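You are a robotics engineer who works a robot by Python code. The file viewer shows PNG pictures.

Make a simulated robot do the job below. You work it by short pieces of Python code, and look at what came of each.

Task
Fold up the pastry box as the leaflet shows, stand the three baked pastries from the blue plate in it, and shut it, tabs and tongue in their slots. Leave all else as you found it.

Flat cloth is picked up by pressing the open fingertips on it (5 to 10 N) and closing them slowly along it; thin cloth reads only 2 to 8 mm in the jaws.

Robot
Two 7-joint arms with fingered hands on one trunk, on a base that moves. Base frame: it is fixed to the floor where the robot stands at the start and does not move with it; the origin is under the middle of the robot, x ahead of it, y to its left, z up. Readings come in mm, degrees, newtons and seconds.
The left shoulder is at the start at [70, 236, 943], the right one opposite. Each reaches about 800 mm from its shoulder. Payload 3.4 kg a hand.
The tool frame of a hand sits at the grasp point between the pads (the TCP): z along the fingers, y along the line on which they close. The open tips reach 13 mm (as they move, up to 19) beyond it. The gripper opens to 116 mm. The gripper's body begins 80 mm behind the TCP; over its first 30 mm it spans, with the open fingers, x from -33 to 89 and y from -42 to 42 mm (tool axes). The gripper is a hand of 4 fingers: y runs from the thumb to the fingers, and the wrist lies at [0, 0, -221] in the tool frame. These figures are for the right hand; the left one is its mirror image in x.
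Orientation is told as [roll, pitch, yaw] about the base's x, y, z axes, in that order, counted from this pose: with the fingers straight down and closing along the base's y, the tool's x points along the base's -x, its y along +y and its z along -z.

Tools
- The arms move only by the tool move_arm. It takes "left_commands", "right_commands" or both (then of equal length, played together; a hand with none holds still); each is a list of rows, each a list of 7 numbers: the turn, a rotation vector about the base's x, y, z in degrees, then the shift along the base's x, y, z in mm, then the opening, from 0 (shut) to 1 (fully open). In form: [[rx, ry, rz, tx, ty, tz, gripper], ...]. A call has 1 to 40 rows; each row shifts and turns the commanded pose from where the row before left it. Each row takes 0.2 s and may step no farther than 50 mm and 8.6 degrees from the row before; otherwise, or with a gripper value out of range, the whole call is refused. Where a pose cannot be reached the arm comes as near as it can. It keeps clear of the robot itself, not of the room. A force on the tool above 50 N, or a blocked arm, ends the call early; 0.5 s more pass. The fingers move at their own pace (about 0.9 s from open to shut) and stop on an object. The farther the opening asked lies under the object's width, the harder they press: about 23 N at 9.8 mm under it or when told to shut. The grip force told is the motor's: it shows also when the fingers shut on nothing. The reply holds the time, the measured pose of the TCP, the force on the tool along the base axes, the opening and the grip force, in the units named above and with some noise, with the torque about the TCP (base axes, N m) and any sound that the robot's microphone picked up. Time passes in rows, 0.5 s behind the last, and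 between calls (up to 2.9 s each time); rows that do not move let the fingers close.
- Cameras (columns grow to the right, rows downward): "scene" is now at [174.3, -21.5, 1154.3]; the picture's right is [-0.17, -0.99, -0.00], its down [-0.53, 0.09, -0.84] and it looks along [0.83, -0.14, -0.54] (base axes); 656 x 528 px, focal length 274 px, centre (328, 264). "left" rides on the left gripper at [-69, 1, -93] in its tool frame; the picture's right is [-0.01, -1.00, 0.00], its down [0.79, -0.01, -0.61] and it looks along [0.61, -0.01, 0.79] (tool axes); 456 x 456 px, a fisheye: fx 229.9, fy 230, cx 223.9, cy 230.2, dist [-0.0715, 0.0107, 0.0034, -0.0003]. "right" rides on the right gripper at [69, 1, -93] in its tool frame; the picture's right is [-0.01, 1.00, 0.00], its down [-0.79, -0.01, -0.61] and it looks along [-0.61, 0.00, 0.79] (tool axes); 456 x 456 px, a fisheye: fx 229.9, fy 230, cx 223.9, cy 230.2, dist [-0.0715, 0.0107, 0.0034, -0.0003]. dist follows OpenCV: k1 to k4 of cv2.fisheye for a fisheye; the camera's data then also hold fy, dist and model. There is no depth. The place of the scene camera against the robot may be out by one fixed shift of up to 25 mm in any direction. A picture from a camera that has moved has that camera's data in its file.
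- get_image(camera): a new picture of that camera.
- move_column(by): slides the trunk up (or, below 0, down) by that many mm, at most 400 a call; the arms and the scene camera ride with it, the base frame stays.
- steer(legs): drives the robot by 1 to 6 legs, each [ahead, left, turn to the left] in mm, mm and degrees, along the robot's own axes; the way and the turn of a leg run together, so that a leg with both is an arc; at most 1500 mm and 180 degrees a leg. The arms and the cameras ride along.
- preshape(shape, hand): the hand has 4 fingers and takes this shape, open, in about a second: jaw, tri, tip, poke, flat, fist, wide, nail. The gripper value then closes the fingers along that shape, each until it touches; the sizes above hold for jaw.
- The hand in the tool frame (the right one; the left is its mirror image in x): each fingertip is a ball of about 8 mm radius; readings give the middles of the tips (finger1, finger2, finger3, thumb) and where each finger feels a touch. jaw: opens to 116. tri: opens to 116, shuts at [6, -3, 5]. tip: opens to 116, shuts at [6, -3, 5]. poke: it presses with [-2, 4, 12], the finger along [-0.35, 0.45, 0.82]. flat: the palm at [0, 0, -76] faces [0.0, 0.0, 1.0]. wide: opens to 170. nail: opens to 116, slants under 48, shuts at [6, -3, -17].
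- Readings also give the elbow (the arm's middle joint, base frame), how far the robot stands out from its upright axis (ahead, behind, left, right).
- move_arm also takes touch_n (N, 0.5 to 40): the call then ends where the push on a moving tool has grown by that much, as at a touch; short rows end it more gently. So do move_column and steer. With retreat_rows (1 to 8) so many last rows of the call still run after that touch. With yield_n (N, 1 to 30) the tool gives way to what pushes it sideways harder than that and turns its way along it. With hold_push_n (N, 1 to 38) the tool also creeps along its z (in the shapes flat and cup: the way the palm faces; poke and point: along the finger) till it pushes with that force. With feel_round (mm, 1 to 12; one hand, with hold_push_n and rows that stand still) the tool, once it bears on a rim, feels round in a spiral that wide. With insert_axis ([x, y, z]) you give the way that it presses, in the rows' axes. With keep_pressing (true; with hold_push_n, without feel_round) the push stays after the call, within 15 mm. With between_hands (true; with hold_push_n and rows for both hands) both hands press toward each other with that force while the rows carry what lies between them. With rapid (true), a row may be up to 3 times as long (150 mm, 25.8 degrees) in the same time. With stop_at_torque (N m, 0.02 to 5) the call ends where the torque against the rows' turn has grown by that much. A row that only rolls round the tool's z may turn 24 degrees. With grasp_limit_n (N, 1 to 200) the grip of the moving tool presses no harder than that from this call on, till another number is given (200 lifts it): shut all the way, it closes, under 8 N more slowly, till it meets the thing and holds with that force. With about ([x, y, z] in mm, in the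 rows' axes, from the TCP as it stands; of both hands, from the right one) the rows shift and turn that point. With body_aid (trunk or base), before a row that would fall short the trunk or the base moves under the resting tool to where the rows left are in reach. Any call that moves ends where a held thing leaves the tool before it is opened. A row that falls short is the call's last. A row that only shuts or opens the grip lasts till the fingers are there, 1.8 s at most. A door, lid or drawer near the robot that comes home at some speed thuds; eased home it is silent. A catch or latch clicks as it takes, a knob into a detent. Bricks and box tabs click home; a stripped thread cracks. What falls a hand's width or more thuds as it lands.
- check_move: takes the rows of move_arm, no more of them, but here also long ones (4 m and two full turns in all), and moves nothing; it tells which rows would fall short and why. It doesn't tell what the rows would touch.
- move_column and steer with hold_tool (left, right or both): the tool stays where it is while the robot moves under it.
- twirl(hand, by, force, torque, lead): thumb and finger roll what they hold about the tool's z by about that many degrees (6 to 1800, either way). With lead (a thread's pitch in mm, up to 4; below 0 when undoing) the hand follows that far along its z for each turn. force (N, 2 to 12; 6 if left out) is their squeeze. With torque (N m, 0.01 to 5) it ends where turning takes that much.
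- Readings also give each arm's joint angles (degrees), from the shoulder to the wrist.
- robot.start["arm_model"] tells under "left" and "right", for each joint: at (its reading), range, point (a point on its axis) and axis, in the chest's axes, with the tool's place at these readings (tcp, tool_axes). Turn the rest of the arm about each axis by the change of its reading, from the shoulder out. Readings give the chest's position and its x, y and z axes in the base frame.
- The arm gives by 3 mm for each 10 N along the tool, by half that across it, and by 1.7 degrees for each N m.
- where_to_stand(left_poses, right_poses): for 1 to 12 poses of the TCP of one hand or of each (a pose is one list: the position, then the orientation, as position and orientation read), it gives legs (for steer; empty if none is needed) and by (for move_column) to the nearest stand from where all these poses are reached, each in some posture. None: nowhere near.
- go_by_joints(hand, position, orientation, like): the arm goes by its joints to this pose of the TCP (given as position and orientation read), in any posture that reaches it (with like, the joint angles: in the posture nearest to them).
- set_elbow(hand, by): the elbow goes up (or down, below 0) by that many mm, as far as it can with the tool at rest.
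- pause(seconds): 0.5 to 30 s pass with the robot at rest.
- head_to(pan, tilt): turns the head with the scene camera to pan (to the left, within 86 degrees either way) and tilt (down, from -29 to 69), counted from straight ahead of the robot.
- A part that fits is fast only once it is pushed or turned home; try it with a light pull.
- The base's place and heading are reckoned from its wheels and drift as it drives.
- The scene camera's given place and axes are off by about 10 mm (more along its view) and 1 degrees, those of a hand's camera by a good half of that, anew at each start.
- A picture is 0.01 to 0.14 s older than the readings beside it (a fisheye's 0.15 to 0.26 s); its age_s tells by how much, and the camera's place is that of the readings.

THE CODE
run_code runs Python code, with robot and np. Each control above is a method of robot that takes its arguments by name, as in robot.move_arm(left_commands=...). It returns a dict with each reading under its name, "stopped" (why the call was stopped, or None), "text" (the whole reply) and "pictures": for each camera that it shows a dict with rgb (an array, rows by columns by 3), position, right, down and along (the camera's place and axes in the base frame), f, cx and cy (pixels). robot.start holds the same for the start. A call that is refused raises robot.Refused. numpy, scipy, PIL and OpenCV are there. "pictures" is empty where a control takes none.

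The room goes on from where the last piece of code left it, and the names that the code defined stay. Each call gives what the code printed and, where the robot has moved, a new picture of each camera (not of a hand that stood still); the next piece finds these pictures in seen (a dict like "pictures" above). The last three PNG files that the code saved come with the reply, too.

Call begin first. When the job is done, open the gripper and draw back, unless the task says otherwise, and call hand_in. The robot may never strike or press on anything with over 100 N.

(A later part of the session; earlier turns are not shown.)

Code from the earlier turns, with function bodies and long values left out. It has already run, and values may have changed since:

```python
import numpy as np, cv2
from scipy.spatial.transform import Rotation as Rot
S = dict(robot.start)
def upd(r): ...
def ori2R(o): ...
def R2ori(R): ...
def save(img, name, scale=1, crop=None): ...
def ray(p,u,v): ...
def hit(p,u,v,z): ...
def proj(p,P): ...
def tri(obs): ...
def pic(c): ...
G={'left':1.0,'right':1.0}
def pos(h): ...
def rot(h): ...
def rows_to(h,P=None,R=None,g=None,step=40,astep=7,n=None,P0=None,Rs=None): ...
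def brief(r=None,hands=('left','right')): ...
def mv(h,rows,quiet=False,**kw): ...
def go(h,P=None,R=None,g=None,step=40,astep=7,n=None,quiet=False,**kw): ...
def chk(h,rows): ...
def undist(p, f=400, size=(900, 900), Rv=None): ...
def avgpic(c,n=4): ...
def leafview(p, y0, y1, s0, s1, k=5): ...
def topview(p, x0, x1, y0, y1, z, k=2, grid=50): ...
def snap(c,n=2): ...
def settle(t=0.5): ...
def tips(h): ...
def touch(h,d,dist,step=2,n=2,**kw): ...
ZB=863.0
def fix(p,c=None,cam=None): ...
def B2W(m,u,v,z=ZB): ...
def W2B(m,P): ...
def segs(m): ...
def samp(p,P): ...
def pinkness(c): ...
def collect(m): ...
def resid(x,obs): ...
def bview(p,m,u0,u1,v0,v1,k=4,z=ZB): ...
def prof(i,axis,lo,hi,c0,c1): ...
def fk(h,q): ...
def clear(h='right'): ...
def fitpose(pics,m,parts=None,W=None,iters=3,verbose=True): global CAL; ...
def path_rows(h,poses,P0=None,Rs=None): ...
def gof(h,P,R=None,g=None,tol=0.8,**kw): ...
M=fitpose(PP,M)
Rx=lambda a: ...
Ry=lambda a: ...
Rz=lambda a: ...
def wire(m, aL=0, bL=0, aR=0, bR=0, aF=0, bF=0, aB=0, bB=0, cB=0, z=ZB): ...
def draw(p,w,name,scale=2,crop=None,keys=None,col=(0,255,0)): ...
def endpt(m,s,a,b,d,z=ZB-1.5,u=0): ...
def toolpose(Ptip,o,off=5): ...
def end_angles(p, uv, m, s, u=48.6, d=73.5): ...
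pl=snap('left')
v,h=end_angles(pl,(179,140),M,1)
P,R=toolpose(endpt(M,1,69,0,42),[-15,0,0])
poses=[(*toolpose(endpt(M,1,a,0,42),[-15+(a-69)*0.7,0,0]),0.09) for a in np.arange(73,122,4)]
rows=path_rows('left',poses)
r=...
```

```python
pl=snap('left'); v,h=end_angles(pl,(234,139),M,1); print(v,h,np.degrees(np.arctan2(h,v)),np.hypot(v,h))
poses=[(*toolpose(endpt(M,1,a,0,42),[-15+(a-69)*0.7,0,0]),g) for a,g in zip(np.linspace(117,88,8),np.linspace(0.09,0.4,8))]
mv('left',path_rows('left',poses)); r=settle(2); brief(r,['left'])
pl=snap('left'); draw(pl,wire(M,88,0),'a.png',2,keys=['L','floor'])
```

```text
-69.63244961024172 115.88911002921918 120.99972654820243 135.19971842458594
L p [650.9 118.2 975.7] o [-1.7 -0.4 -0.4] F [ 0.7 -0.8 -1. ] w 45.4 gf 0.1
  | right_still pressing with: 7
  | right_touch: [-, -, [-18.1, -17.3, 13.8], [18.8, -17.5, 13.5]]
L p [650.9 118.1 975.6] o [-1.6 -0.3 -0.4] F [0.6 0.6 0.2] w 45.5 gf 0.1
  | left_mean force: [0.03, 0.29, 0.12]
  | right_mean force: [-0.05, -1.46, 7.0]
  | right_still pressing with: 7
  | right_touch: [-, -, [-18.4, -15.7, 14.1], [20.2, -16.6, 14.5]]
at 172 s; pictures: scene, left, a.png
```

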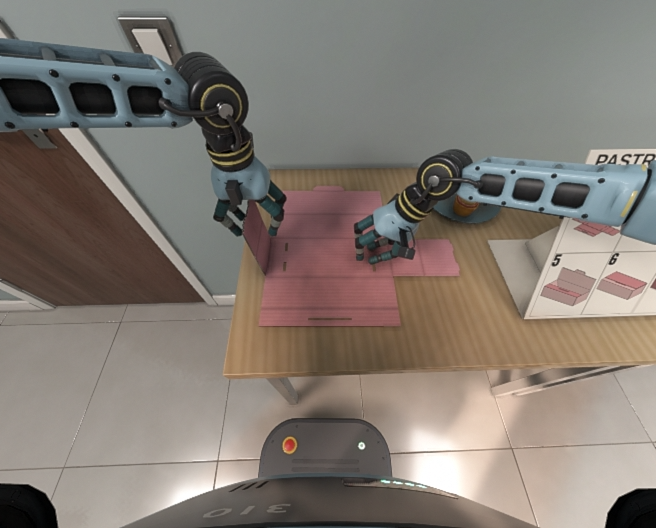

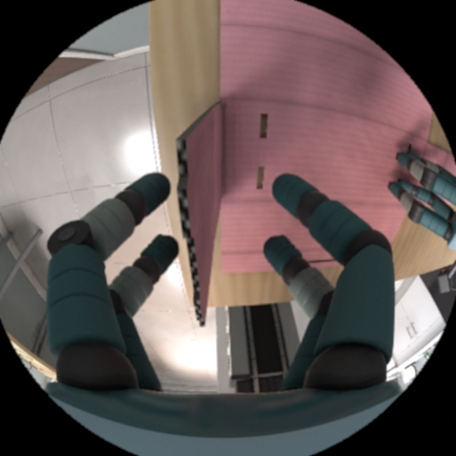

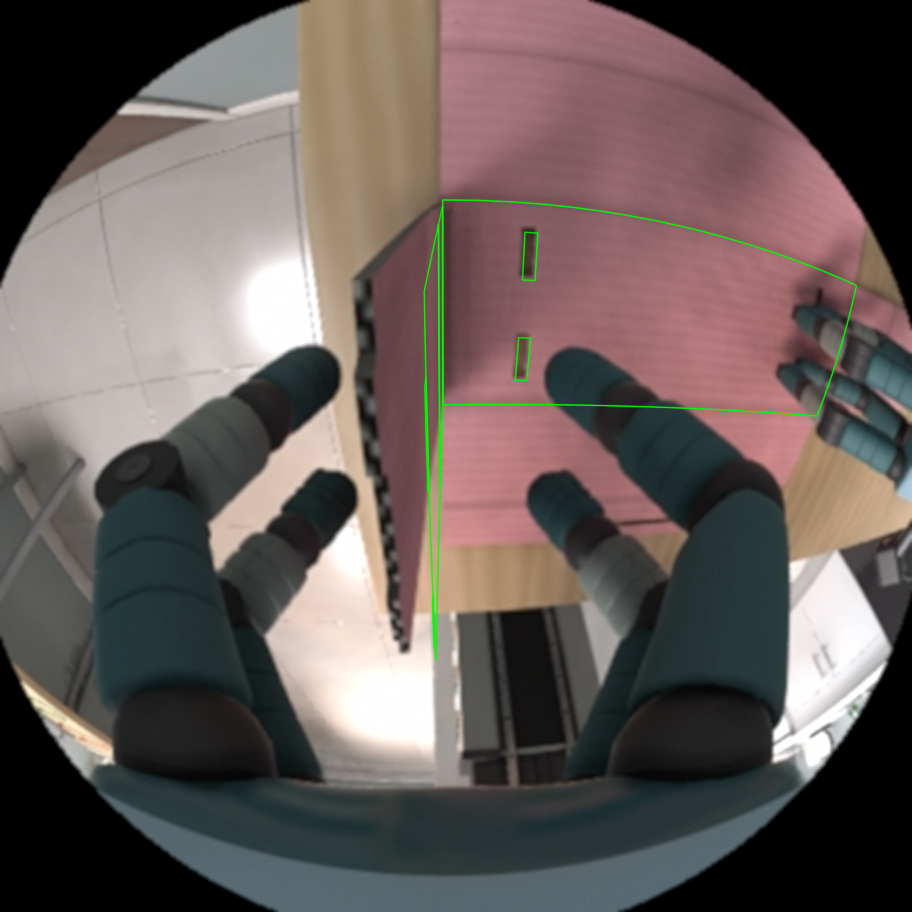

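```python
pl=snap('left'); v,h=end_angles(pl,(186,140),M,1); print(v,h,np.degrees(np.arctan2(h,v)),np.hypot(v,h))
mv('left',[[0,0,0,0,2,20,0.4]]*3)
mv('right',[[0,0,0,0,-2,5,0.12],[0,0,0,0,0,20,0.12],[0,0,0,0,0,20,0.12]])
go('right',[640,-200,960],[0,0,0],step=25); clear()
r=upd(robot.preshape(shape='nail',hand='right')); G['right']=1
ims=[]
for g in (0.42,0.3,0.15,0.0):
    mv('right',[[0,0,0,0,0,0,g]]*3,quiet=True); settle(); print(g,S['right_grip_width'],S['right_fingertips']); ims.append(pic('right')['rgb'][100:400,40:420])
save(np.vstack([np.hstack(ims[:2]),np.hstack(ims[2:])]),'a.png',2)
save(pic('scene'),'b.png',5,crop=(360,130,500,290))
```

```text
12.670674884404548 133.44987140432409 84.57619280056018 134.05004356529287
L p [ 650.8  121.  1036.2] o [-1.7 -0.4 -0.4] F [ 0.5 -0.1  0. ] w 45.5 gf 0.0
  | right_still pressing with: 7
  | right_touch: [-, -, [-17.4, -16.8, 13.7], [20.9, -15.9, 14.0]]
R p [655.7 -97.9 925.2] o [25.2 -0.1  0. ] F [ 0.4 -0.4  0.8] w 13.7 gf 0.0
R p [ 642.  -201.7  959.2] o [0.1 0.  0.2] F [-0.3 -0.2  0.9] w 13.3 gf 0.1
right axis dist to leaflet (upper, fore, hand) [243. 152. 181.] elbow [439.4, -422.9, 1243.5] q [106.4, 44.3, -112.2, 101.5, -80.5, 77.4, 143.4]
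0.42 49.0 [[19.3, 28.9, -13.6], [-18.9, 29.0, -13.5], [-18.7, -29.0, -12.7], [18.9, -29.9, -12.6]]
0.3 35.2 [[18.6, 25.5, -17.3], [-18.9, 25.4, -17.0], [-18.8, -25.2, -17.4], [19.2, -24.9, -16.9]]
0.15 16.8 [[19.4, 16.7, -16.6], [-19.5, 15.8, -17.3], [-18.9, -15.7, -16.8], [18.7, -16.6, -16.6]]
0.0 0.0 [[19.4, 5.1, -18.3], [-19.9, 5.2, -18.6], [-19.3, -5.4, -18.3], [19.0, -4.8, -19.2]]
at 186 s; pictures: scene, right, left, a.png, b.png
```

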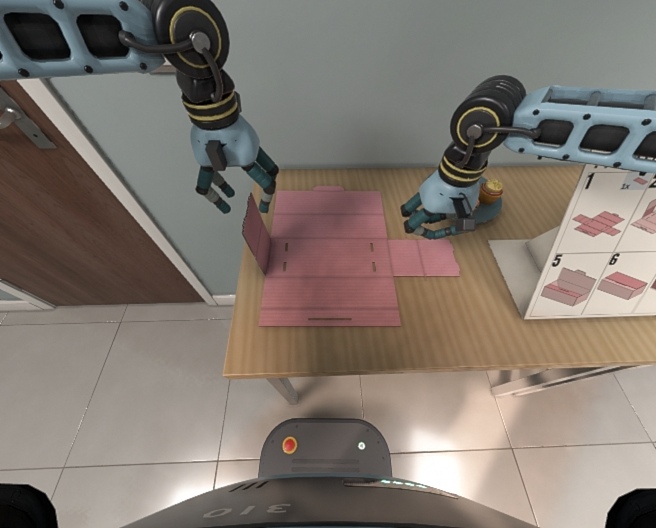

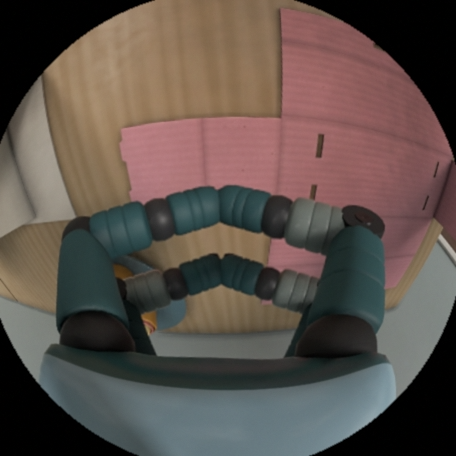

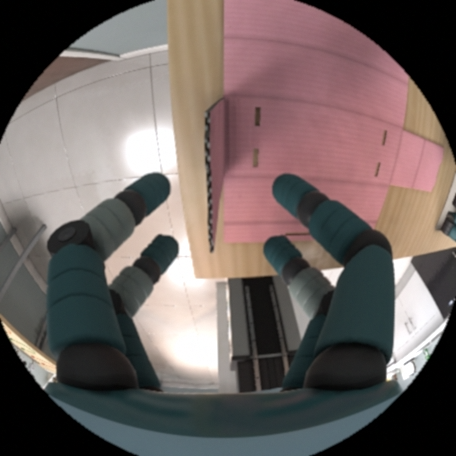

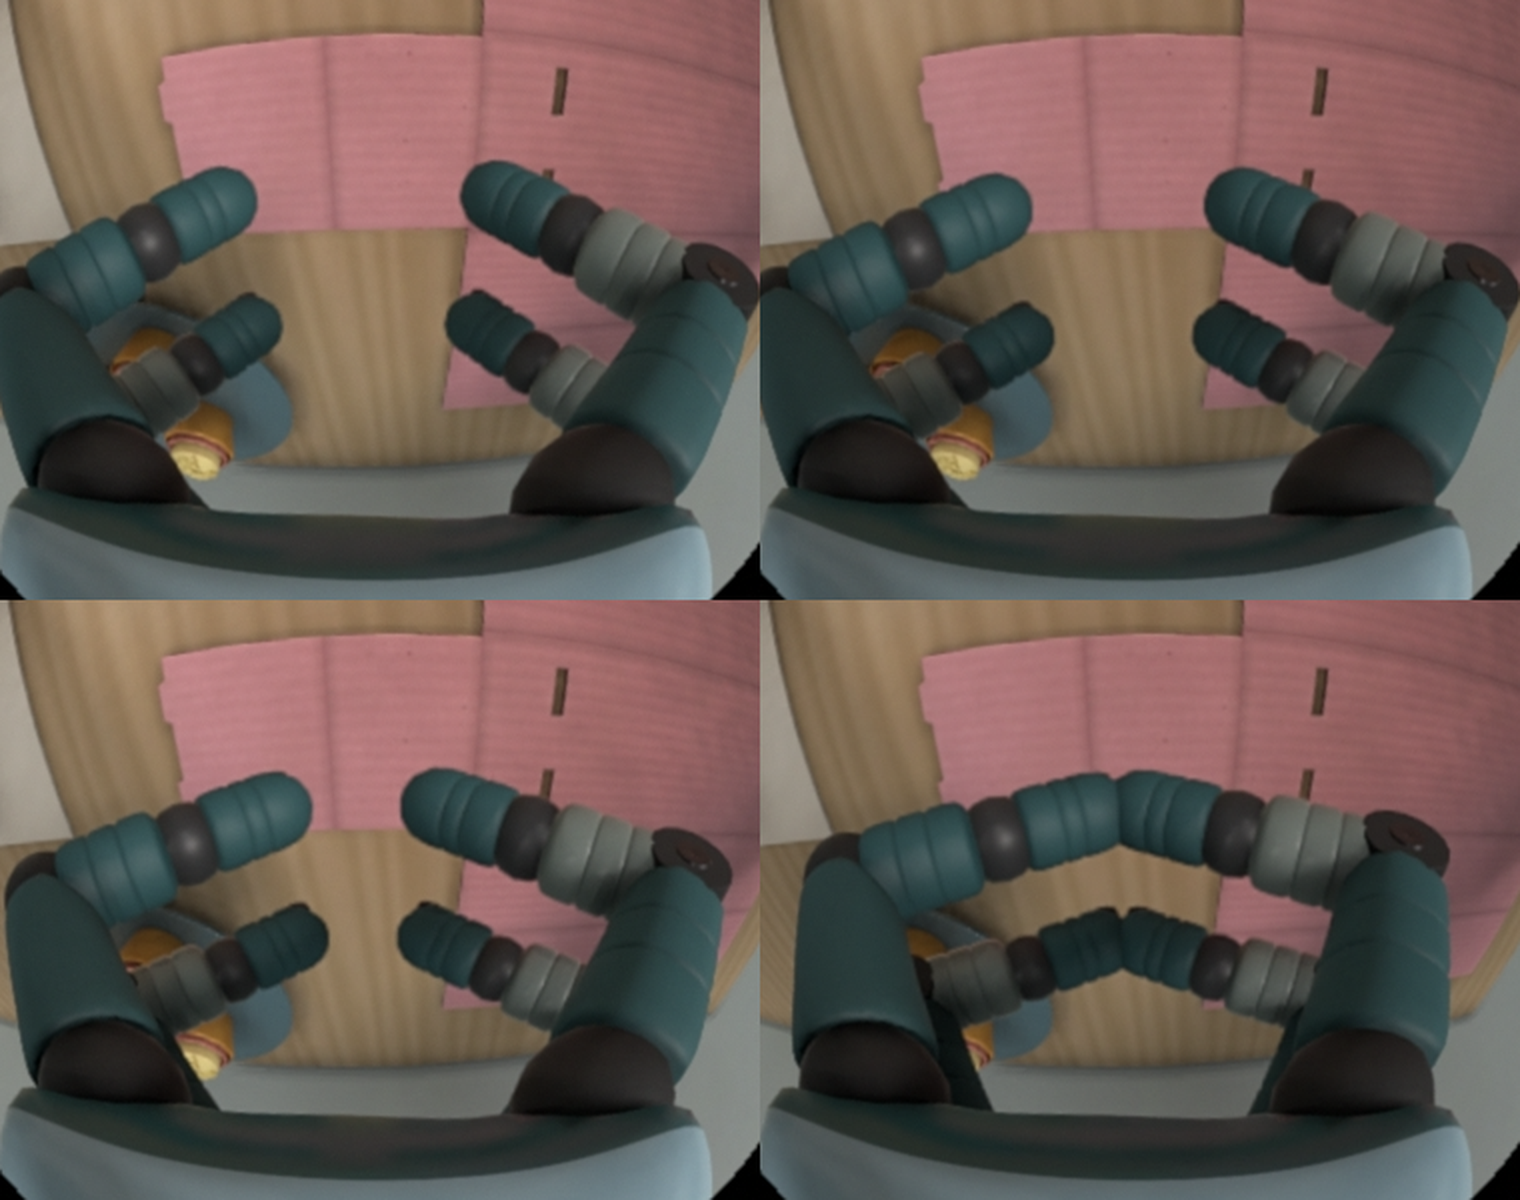

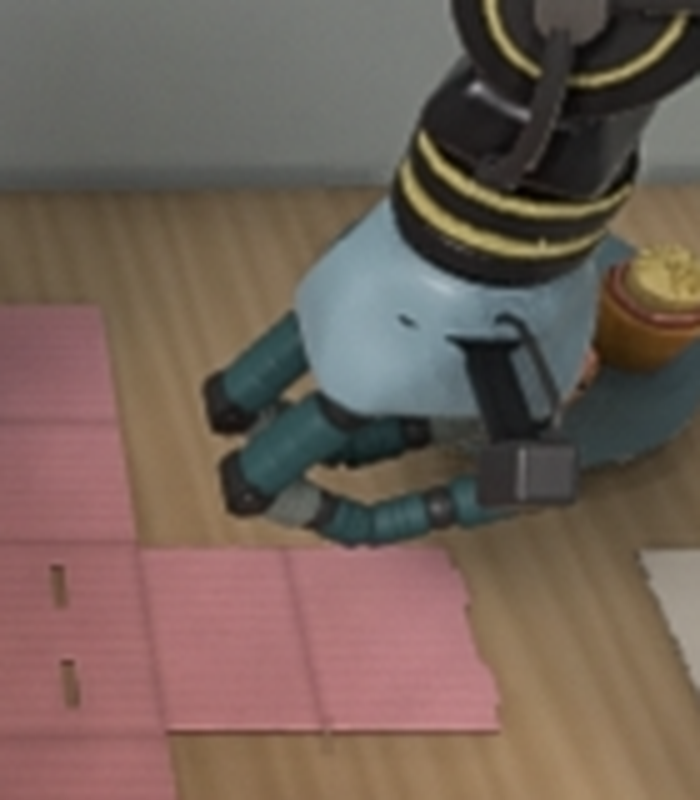

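```python
go('right',[560,-200,980],[0,0,0],g=0.3,step=25)
P,R=toolpose(endpt(M,1,84.5,0,42),[-5.5,0,0]); gof('left',P,R,step=12)
mv('left',[[0,0,0,0,0,0,g] for g in (0.25,0.12,0.06)],quiet=True)
r=mv('left',[[0,0,0,0,0,0,0]]*3,grasp_limit_n=12); print(S['left_fingertips'])
r=mv('left',[[0,0,0,-4,0.8,0,0]]*10,touch_n=6)
draw(snap('scene'),wire(M+np.r_[-40,8,np.zeros(8)],84,0),'b.png',4,crop=(170,150,480,380))
```

```text
R p [ 559.2 -198.7  981.8] o [ 0.   0.1 -0.1] F [ 0.6  0.3 -0.6] w 34.1 gf 0.1
L p [653.3 124.9 974.9] o [-5.6  0.3  0.1] F [ 0.5  0.4 -0.5] w 45.5 gf 0.0
L p [653.6 124.8 975.1] o [-5.6 -0.1  0.1] F [ 0.5 -0.3  0.1] w 8.2 gf 12.0
  | left_mean force: [0.24, 0.09, -0.07]
  | left_touch: [[-19.4, 0.0, 3.1], [19.0, 0.9, 2.6], [19.4, -2.6, 2.1], [-18.4, -2.9, 2.4]]
  | right_mean force: [-0.05, -0.01, 0.11]
[[-19.2, 6.2, 2.0], [19.0, 5.5, 1.8], [18.7, -8.9, 3.2], [-19.1, -7.4, 3.6]]
L p [611.6 132.1 975. ] o [-5.6 -0.1  0.2] F [ 0.1 -0.6 -0.1] w 9.0 gf 11.5
  | left_touch: [[-19.5, 0.2, 2.7], [18.9, 0.8, 1.7], [18.1, -1.8, 2.4], [-18.7, -2.3, 2.1]]
at 198 s; pictures: scene, right, left, b.png
```

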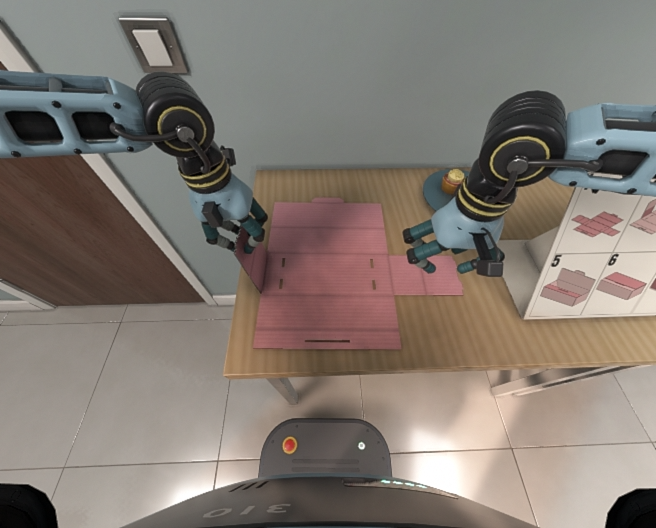

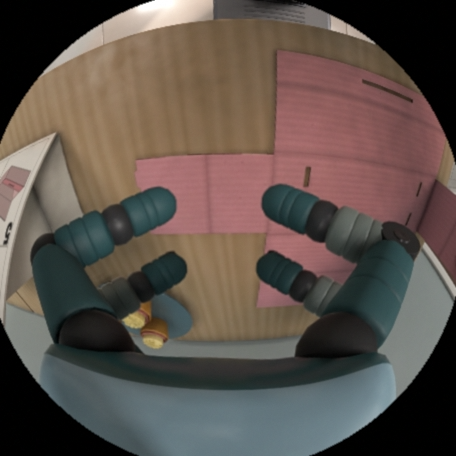

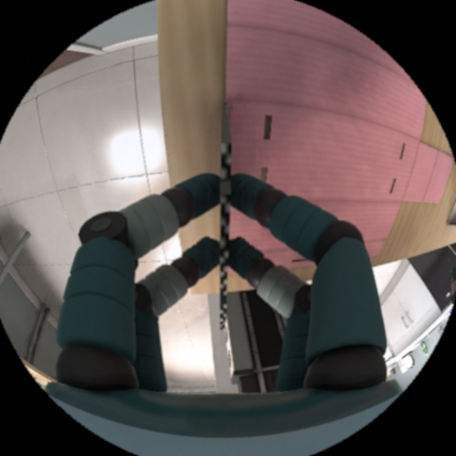

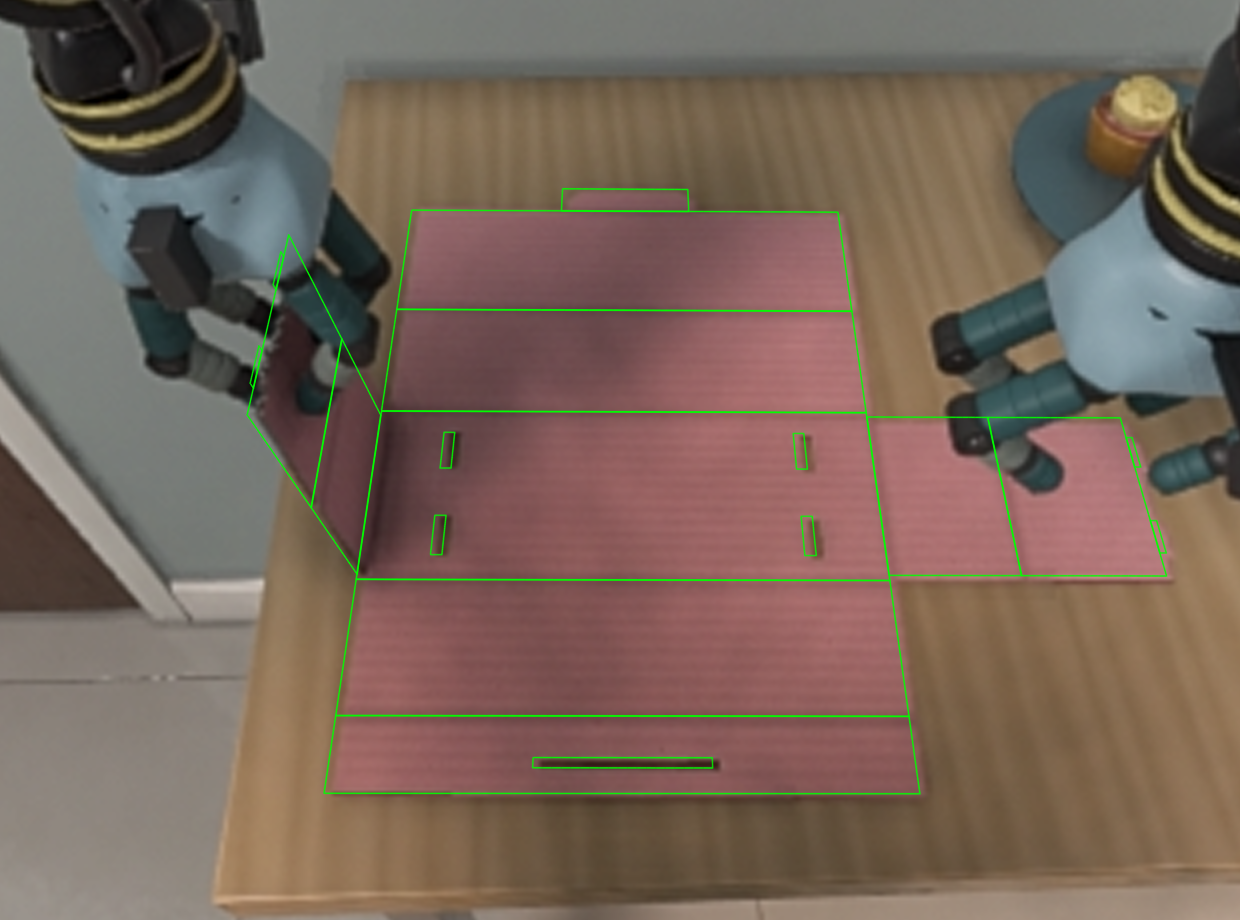

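```python
r=mv('left',[[0,0,0,-4,1.2,0,0]]*17,touch_n=6)
mv('left',[[0,0,0,0,0,0,g] for g in (0.15,0.3,0.4)]+[[0,0,0,0,0,20,0.4]]*3,quiet=True); settle()
M[0]-=109; M[1]+=26
PP=[snap('right'),snap('left'),snap('scene')]
for p in PP: fitpose([p],M)
M=fitpose(PP,M)
draw(PP[2],wire(M,84,0),'b.png',4,crop=(170,170,480,420))
```

```text
L p [544.6 152.5 974.5] o [-5.6 -0.2  0.1] F [ 0.2  0.4 -0.1] w 8.5 gf 11.7
  | left_touch: [[-18.9, 0.7, 2.1], [18.8, 0.3, 2.0], [19.0, -2.5, 2.4], [-19.3, -3.3, 2.9]]
pose [546.    2.5  -0.4] n 40 med 0.11
pose [545.1   2.7  -0.3] n 49 med 0.1
pose [545.1   1.7  -0.2] n 78 med 0.09
pose [545.3   2.4  -0.3] n 166 med 0.11
at 205 s; pictures: scene, left, b.png
```

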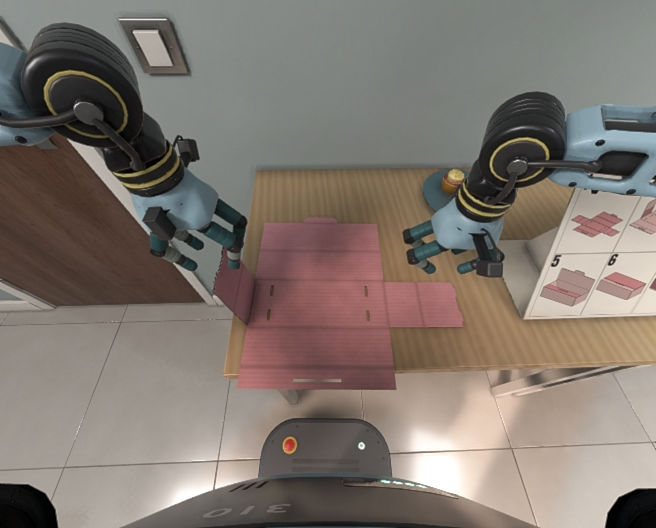

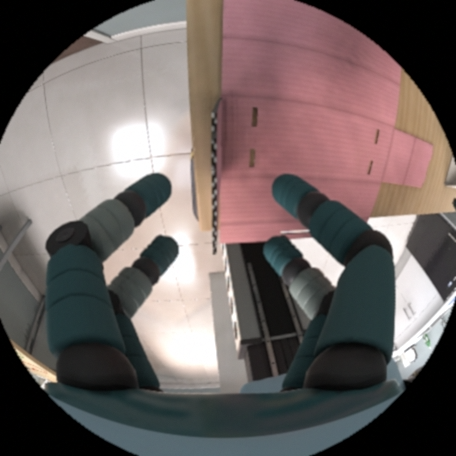

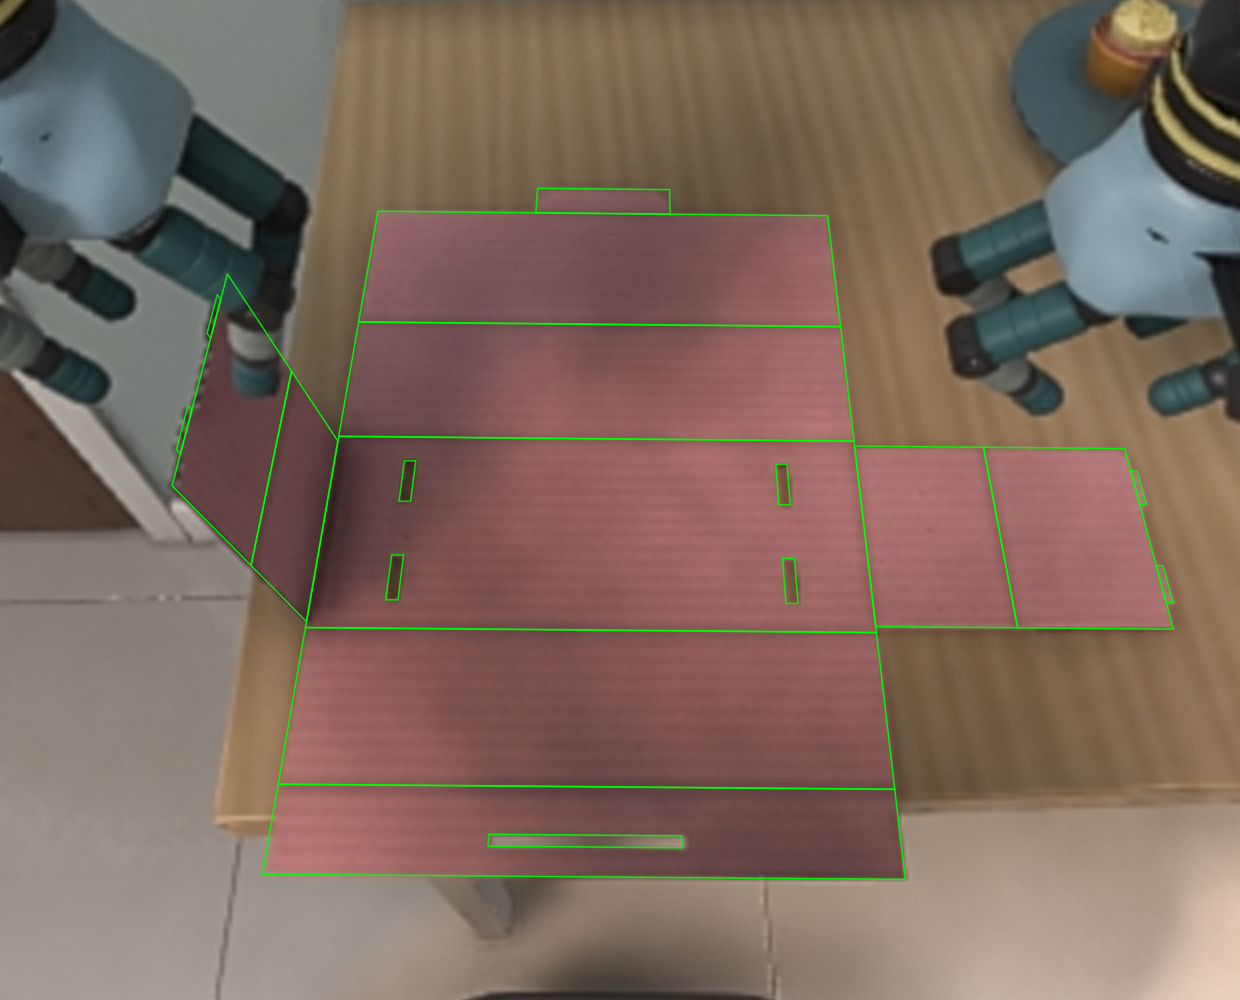

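```python
go('left',[545,40,1040],[-5,0,0],g=0.12,step=25,quiet=True)
gof('left',[545,20,890],[-5,0,0],g=0.12,step=20)
r=touch('left',[0,0,-1],20,step=1.0,n=2.5)
r=mv('left',[[0,0,0,0,0,0,G['left']]]*5,hold_push_n=8,keep_pressing=True); print(tips('left'))
go('right',[544,-262,900],[8,0,0],g=0.3,step=20); clear()
gof('right',[544,-263,866],[8,0,0],g=0.3,step=15); print(tips('right')); clear()
r=touch('right',[0,0,-1],18,step=1.0,n=2.5); settle(); print(tips('right'))
draw(snap('right'),wire(M,84,0),'a.png',3,keys=['R'],crop=(30,60,330,360))
```

```text
L p [543.8  21.1 889.3] o [-5.3  0.1  0.1] F [0.4 0.  0.1] w 15.4 gf 0.0
L p [542.8  20.3 879.1] o [-5.1  0.1  0. ] F [1.2 0.7 2.8] w 15.5 gf 0.0
  STOPPED: stopped in row 13 (left hand): the force on the tool changed by as much as was asked; the commanded pose now lies on the row's line, as far along as the tool got
  | left_touch: [-, [18.5, 16.4, 14.8], -, -]
  | stopped in row 13 (left hand): the force on the tool changed by as much as was asked; the commanded pose now lies on the row's line, as far along as the tool got
L p [542.8  20.5 878.9] o [-5.   0.1  0. ] F [-0.8  2.3  9.1] w 15.8 gf 0.1
  | left_mean force: [-0.09, 1.07, 5.39]
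  | left_still pressing with: 8
  | left_touch: [[-18.7, 16.1, 14.0], [17.5, 15.7, 12.8], -, -]
  | right_mean force: [-0.24, 0.12, -0.13]
[[562.3  35.2 873.6]
 [522.9  34.1 873.8]
 [524.2   5.4 875.7]
 [561.4   5.6 875.8]]
R p [ 542.8 -263.5  902.1] o [ 7.7 -0.2  0.2] F [-0.2  0.5  0.3] w 34.1 gf 0.2
  | left_still pressing with: 8
  | left_touch: [[-18.7, 16.1, 13.5], [18.4, 16.3, 14.3], -, -]
right axis dist to leaflet (upper, fore, hand) [324. 134. 117.] elbow [336.1, -506.6, 1206.7] q [103.7, 72.5, -118.9, 124.7, -90.7, 68.6, 139.8]
R p [ 544.2 -262.6  866.2] o [ 8.2  0.1 -0.3] F [ 0.3  0.  -0.1] w 34.1 gf 0.1
  | left_still pressing with: 8
  | left_touch: [[-19.3, 16.2, 14.1], [17.7, 15.8, 14.1], -, -]
[[ 525.  -240.6  886.4]
 [ 563.8 -240.3  886.3]
 [ 562.1 -289.9  879.5]
 [ 525.  -290.4  879.5]]
right axis dist to leaflet (upper, fore, hand) [309. 120. 112.] elbow [346.9, -497.8, 1197.2] q [98.6, 70.0, -120.4, 121.6, -94.0, 63.1, 140.2]
R p [ 545.7 -262.6  855.5] o [ 8.2  0.1 -0.3] F [ 0.3  0.4 -0.5] w 34.2 gf 0.0
  STOPPED: stopped in row 12 (right hand): the force on the tool changed by as much as was asked; the commanded pose now lies on the row's line, as far along as the tool got
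  | left_still pressing with: 8
  | left_touch: [[-18.6, 15.3, 14.8], [18.3, 16.0, 14.4], -, -]
  | stopped in row 12 (right hand): the force on the tool changed by as much as was asked; the commanded pose now lies on the row's line, as far along as the tool got
[[ 526.8 -240.   875.6]
 [ 565.6 -239.7  875.5]
 [ 563.9 -289.3  868.7]
 [ 526.8 -289.8  868.7]]
at 223 s; pictures: scene, right, left, a.png
```

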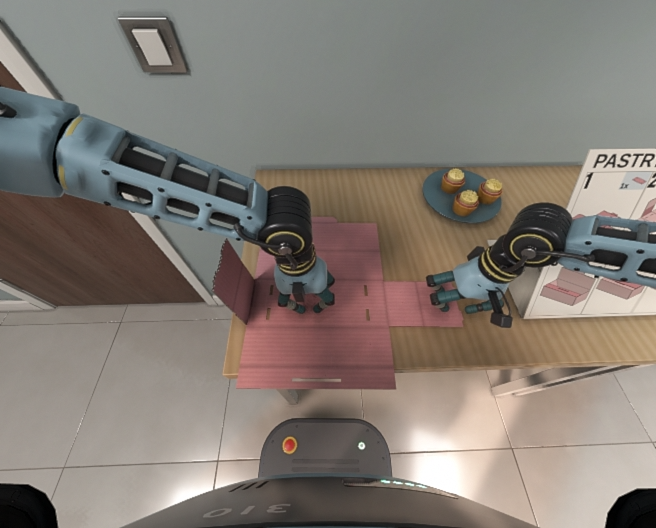

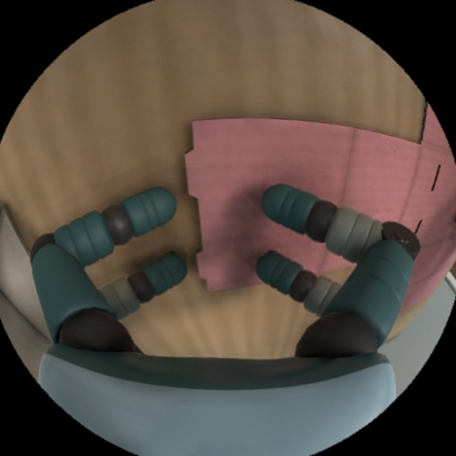

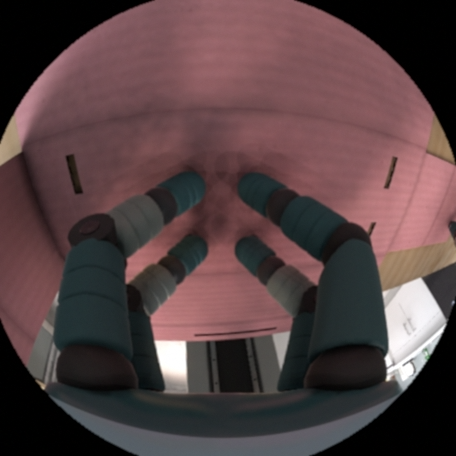

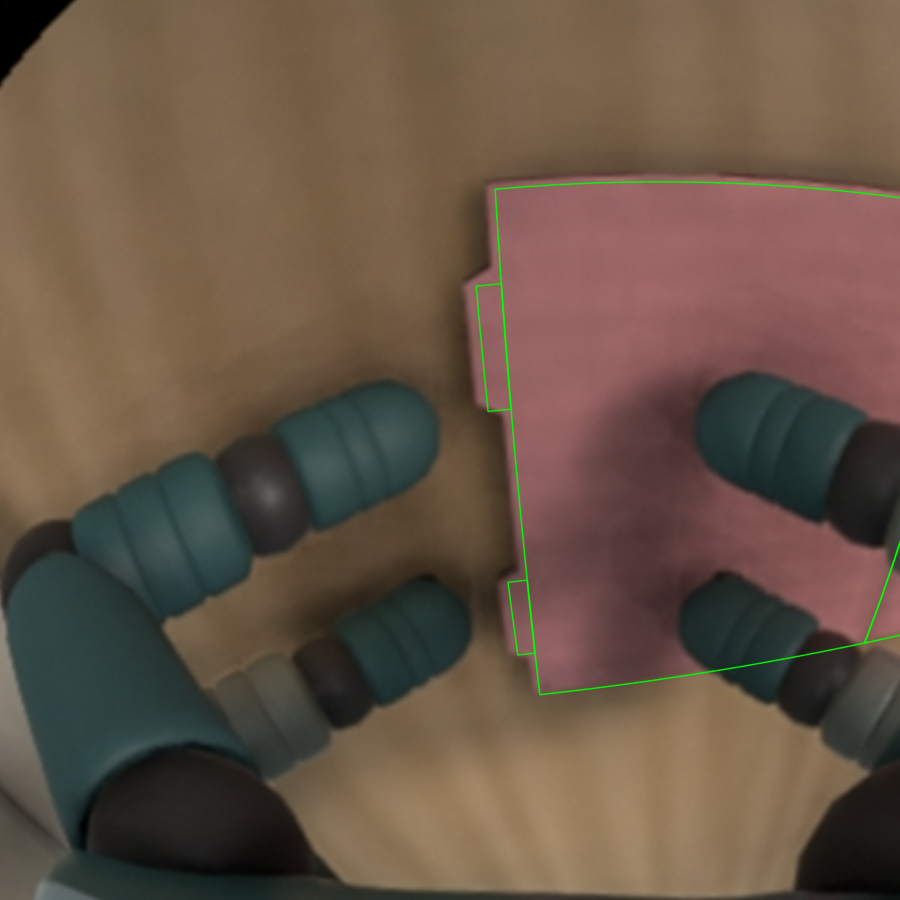

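```python
r=mv('right',[[0,0,0,0,0,0,0.3]]*3+[[0,0,0,0,1,0,0.3]]*9+[[0,0,0,0,0,0,0.3]]*3,hold_push_n=2.5); print(tips('right'))
save(pic('right'),'a.png',3,crop=(30,60,330,360))
r=mv('right',[[0,0,0,0,0.1,1.5,0.3]]*8+[[0,0,0,0,0,0,0.3]]*3); print(tips('right'))
save(pic('right'),'b.png',3,crop=(30,60,330,360))
```

```text
R p [ 545.6 -252.5  856.1] o [ 8.1  0.1 -0.3] F [ 0.5 -1.9  3.4] w 34.7 gf 0.1
  | left_mean force: [0.39, 2.36, 6.79]
  | left_still pressing with: 8
  | left_touch: [[-17.2, 16.3, 13.9], [20.0, 14.7, 13.8], -, -]
  | right_mean force: [0.5, -1.75, 2.49]
  | right_touch: [-, -, [-18.8, -21.9, -10.3], [20.6, -23.0, -8.9]]
[[ 526.4 -230.5  876.2]
 [ 565.2 -230.2  876.1]
 [ 563.5 -279.8  869.5]
 [ 526.4 -280.3  869.4]]
R p [ 545.6 -251.6  866.6] o [ 8.4  0.1 -0.2] F [ 0.4 -0.3  0. ] w 34.7 gf 0.0
  | left_mean force: [0.08, 2.62, 7.69]
  | left_still pressing with: 8
  | left_touch: [[-18.2, 15.7, 13.7], [17.9, 16.4, 14.1], -, -]
  | right_mean force: [-0.24, 0.0, 0.24]
[[ 526.4 -229.7  886.8]
 [ 565.1 -229.4  886.7]
 [ 563.5 -278.9  879.8]
 [ 526.4 -279.5  879.8]]
at 229 s; pictures: scene, right, a.png, b.png
```

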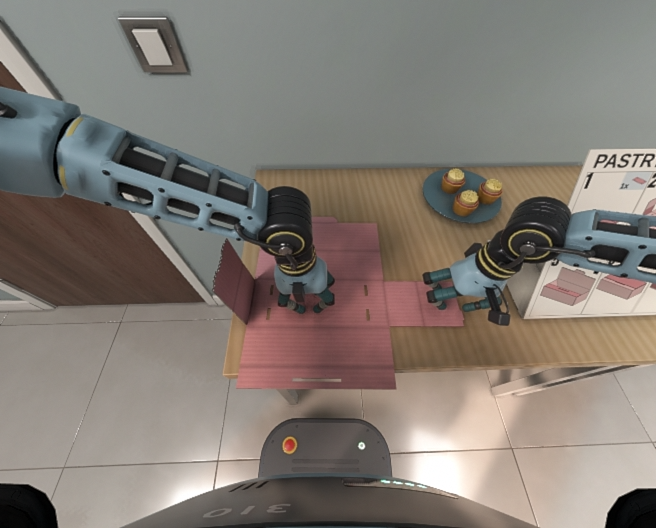

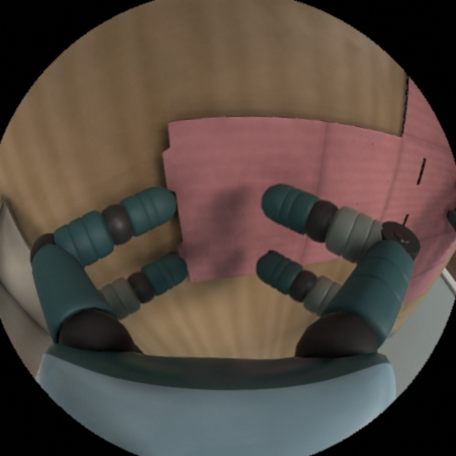

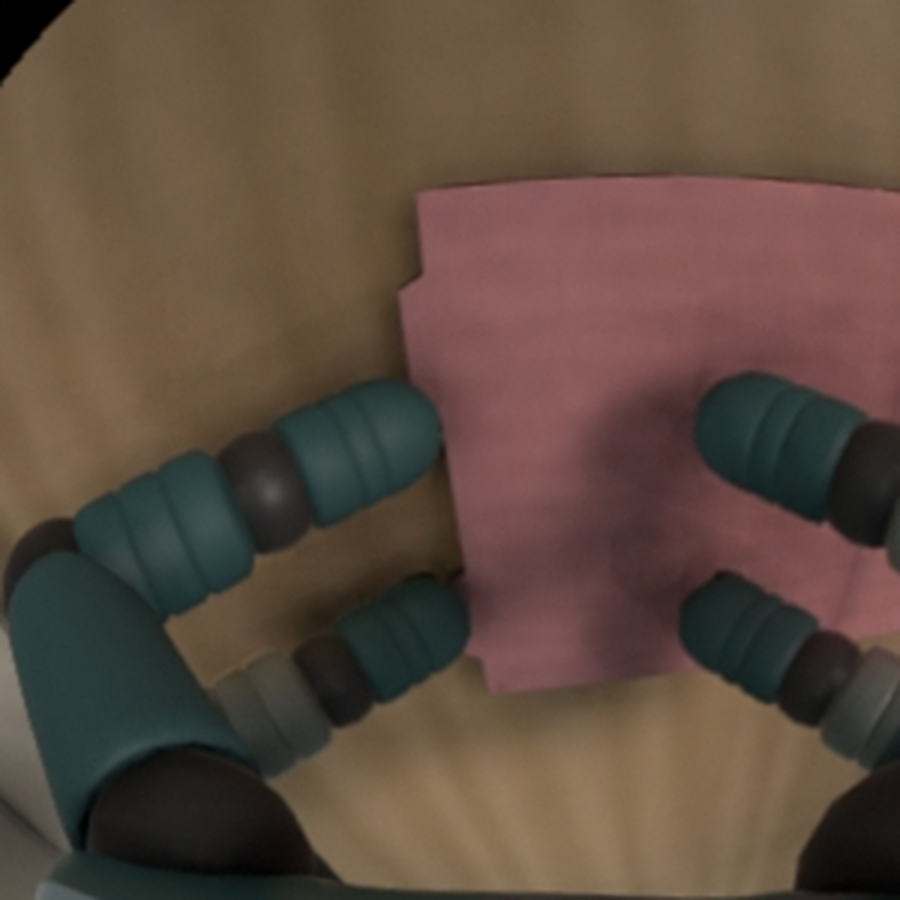

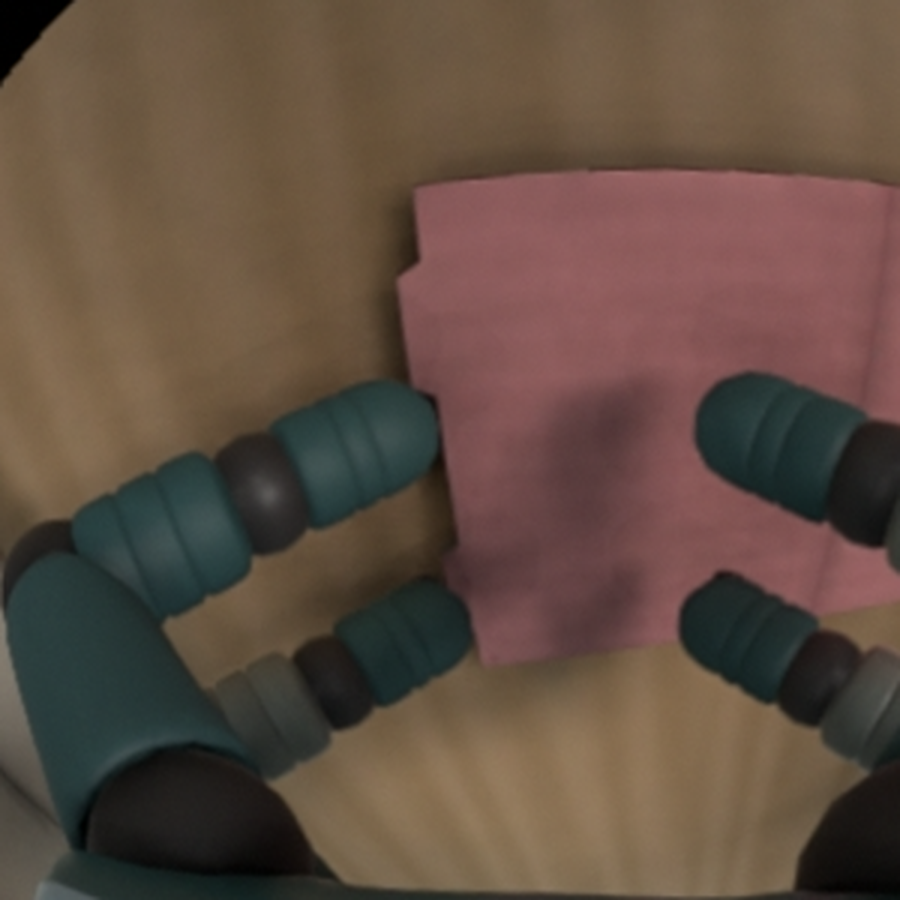

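```python
gof('right',[545.5,-260,864],[4.5,0,0],g=0.3,step=15)
r=touch('right',[0,0,-1],14,step=1.0,n=2.5)
r=mv('right',[[0,0,0,0,0,0,0.3]]*3+[[0,0,0,0,1,0,0.3]]*7+[[0,0,0,0,0,0,0.3]]*3,hold_push_n=3); print(tips('right'))
for i in range(3):
    r=mv('right',[[0,0,0,0,1,0,0.3]]*2+[[0,0,0,0,0,0,0.3]]*3,hold_push_n=3); print(tips('right')[2:])
    if r['right_mean force'][1]<-3.5: break
save(pic('right'),'a.png',3,crop=(30,60,330,360))
r=mv('right',[[0,0,0,0,0.15,1.5,0.3]]*8+[[0,0,0,0,0,0,0.3]]*3); print(tips('right'))
draw(snap('right'),wire(M,84,0),'b.png',3,keys=['R'],crop=(30,60,330,360))
```

```text
R p [ 545.5 -259.3  864.2] o [ 4.3  0.3 -0.1] F [ 0.8 -0.1  0.9] w 34.7 gf 0.1
  | left_still pressing with: 8
  | left_touch: [[-19.0, 17.4, 13.5], [17.7, 15.7, 14.2], -, -]
R p [ 544.9 -258.6  852.7] o [4.2 0.3 0. ] F [ 1.3 -0.3  3.5] w 34.0 gf 0.0
  STOPPED: stopped in row 14 (right hand): the force on the tool changed by as much as was asked; the commanded pose now lies on the row's line, as far along as the tool got
  | left_still pressing with: 8
  | left_touch: [[-20.2, 17.9, 13.9], [16.6, 15.7, 14.6], -, -]
  | right_touch: [-, -, [-20.1, -23.4, -7.5], [15.6, -23.2, -8.0]]
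  | stopped in row 14 (right hand): the force on the tool changed by as much as was asked; the commanded pose now lies on the row's line, as far along as the tool got
R p [ 545.  -252.9  855. ] o [ 4.2  0.2 -0.2] F [-0.8 -1.8  2.8] w 34.2 gf 0.1
  | left_mean force: [0.72, 3.56, 8.15]
  | left_still pressing with: 8
  | left_touch: [-, [18.0, 16.5, 13.6], -, -]
  | right_mean force: [-0.49, -2.03, 2.85]
  | right_touch: [-, -, [-18.9, -22.9, -8.5], [19.4, -21.7, -10.4]]
[[ 525.8 -229.6  873.6]
 [ 564.5 -229.3  873.4]
 [ 563.9 -279.4  870.6]
 [ 525.9 -279.7  870.2]]
R p [ 544.9 -252.   854.9] o [4.2 0.3 0. ] F [ 0.  -4.5  3.6] w 35.6 gf 0.1
  | left_mean force: [0.55, 2.3, 6.84]
  | left_still pressing with: 8
  | left_touch: [[-17.8, 17.1, 13.7], [18.5, 15.9, 14.2], -, -]
  | right_mean force: [0.45, -4.76, 4.73]
  | right_touch: [-, -, [-19.1, -24.8, -8.5], [18.8, -24.0, -8.8]]
[[ 563.9 -278.4  870.5]
 [ 525.8 -278.9  870.3]]
R p [ 544.7 -250.4  865.4] o [ 4.3  0.2 -0.2] F [-0.7 -4.   0.2] w 34.0 gf 0.0
  | left_mean force: [0.33, 2.31, 7.18]
  | left_still pressing with: 8
  | left_touch: [[-18.9, 16.2, 13.9], [17.8, 16.6, 14.6], -, -]
  | right_mean force: [-0.35, -3.65, -0.03]
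  | right_touch: [-, -, [-19.1, -22.8, -8.2], [21.1, -22.8, -8.4]]
[[ 525.5 -227.2  884.1]
 [ 564.2 -226.8  883.9]
 [ 563.6 -276.9  881. ]
 [ 525.8 -277.1  880.7]]
at 241 s; pictures: scene, right, a.png, b.png
```

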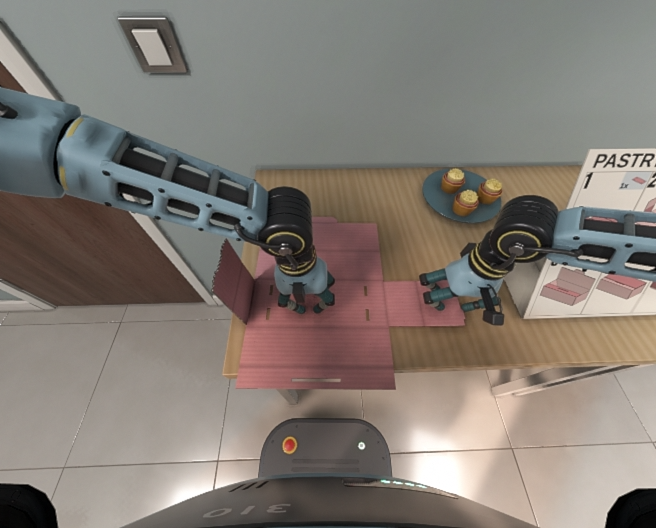

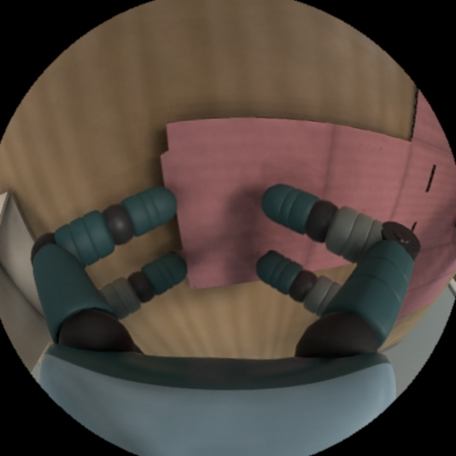

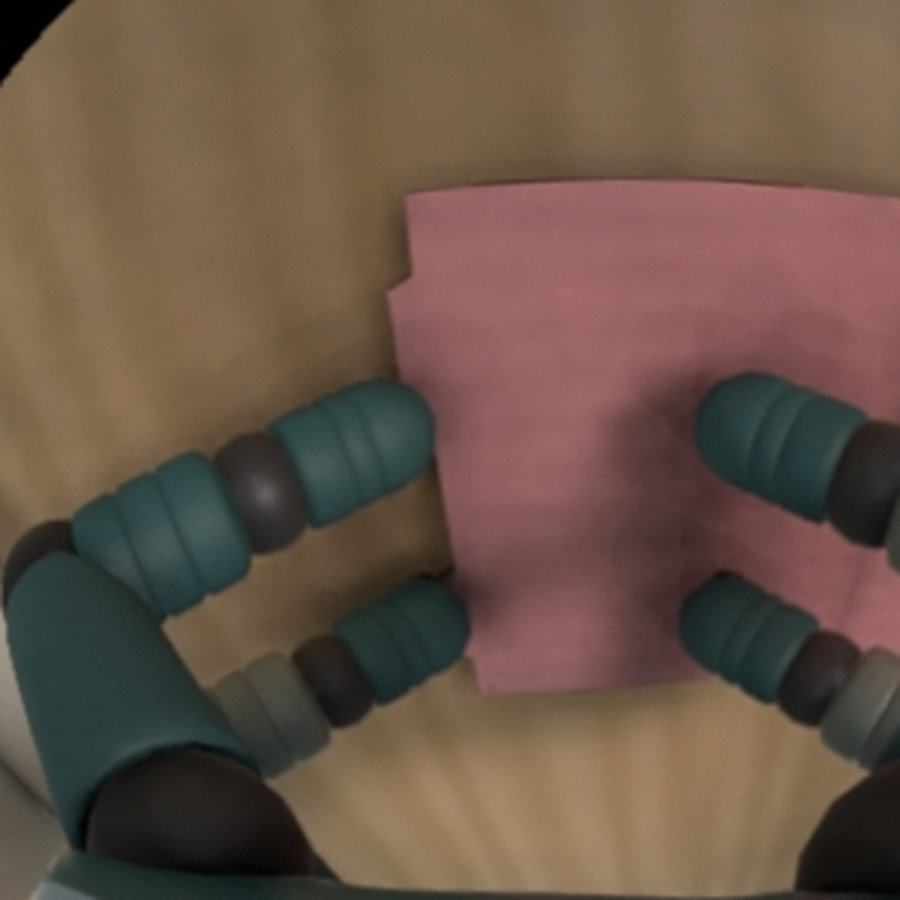

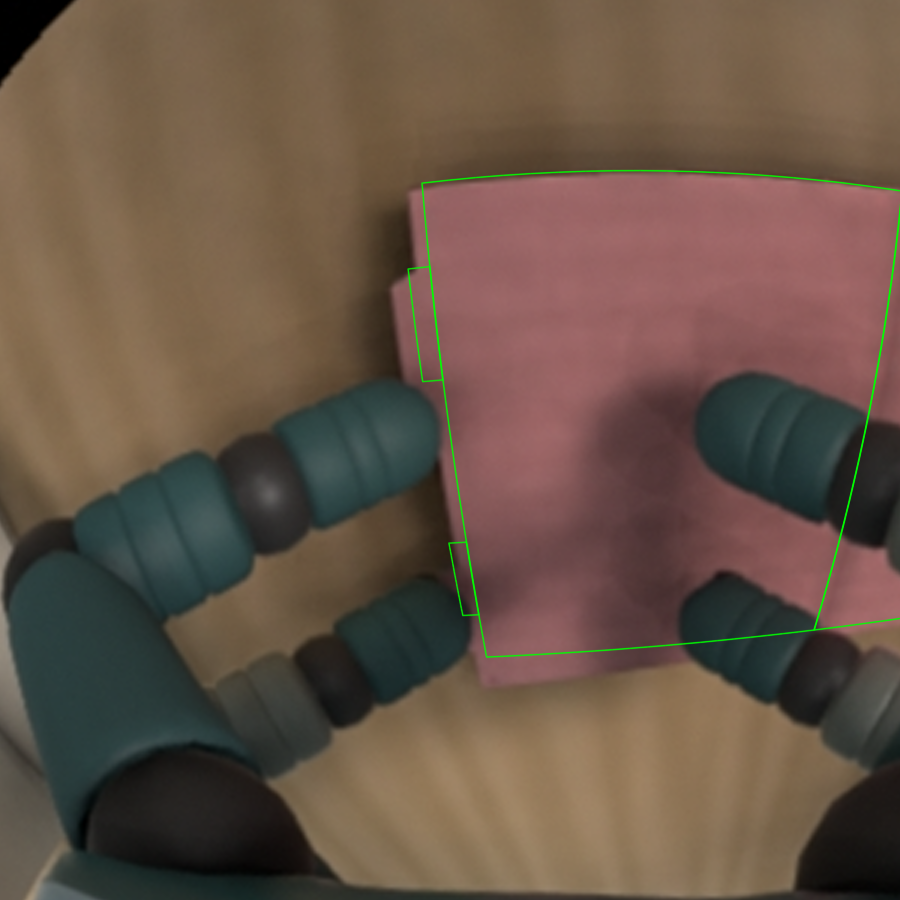

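```python
def arc(h,C,axis,ang,n,g=None,turn=1.0,dr=0):
    axis=np.array(axis,float); p0=pos(h); r0=rot(h); poses=[]
    d=p0-C; ax=axis*(d@axis); rad=d-ax; L=np.linalg.norm(rad)
    for t in np.linspace(0,1,n+1)[1:]:
        Q=Rot.from_rotvec(axis*np.radians(ang*t)).as_matrix()
        poses.append((C+ax+Q@rad*(1+dr*t/L), Rot.from_rotvec(axis*np.radians(ang*t*turn)).as_matrix()@r0, G[h] if g is None else g))
    return path_rows(h,poses)
CR=B2W(M,0,-134,ZB-1.5)
for i in range(3):
    r=mv('right',arc('right',CR,[1,0,0],-8,6)+[[0,0,0,0,0,0,0.3]]*3,quiet=True); print(pos('right'),r['right_mean force'],r.get('right_touch'))
    if np.linalg.norm(r['right_mean force'])<0.6: break
draw(snap('left'),wire(M,84,0,28,0),'a.png',2,keys=['R'])
draw(snap('scene'),wire(M,84,0,28,0),'b.png',4,keys=['R'],crop=(280,170,560,400))
```

```text
[ 544.6 -246.1  884.2] [0.01, 0.0, 0.41] None
at 244 s; pictures: scene, right, a.png, b.png
```

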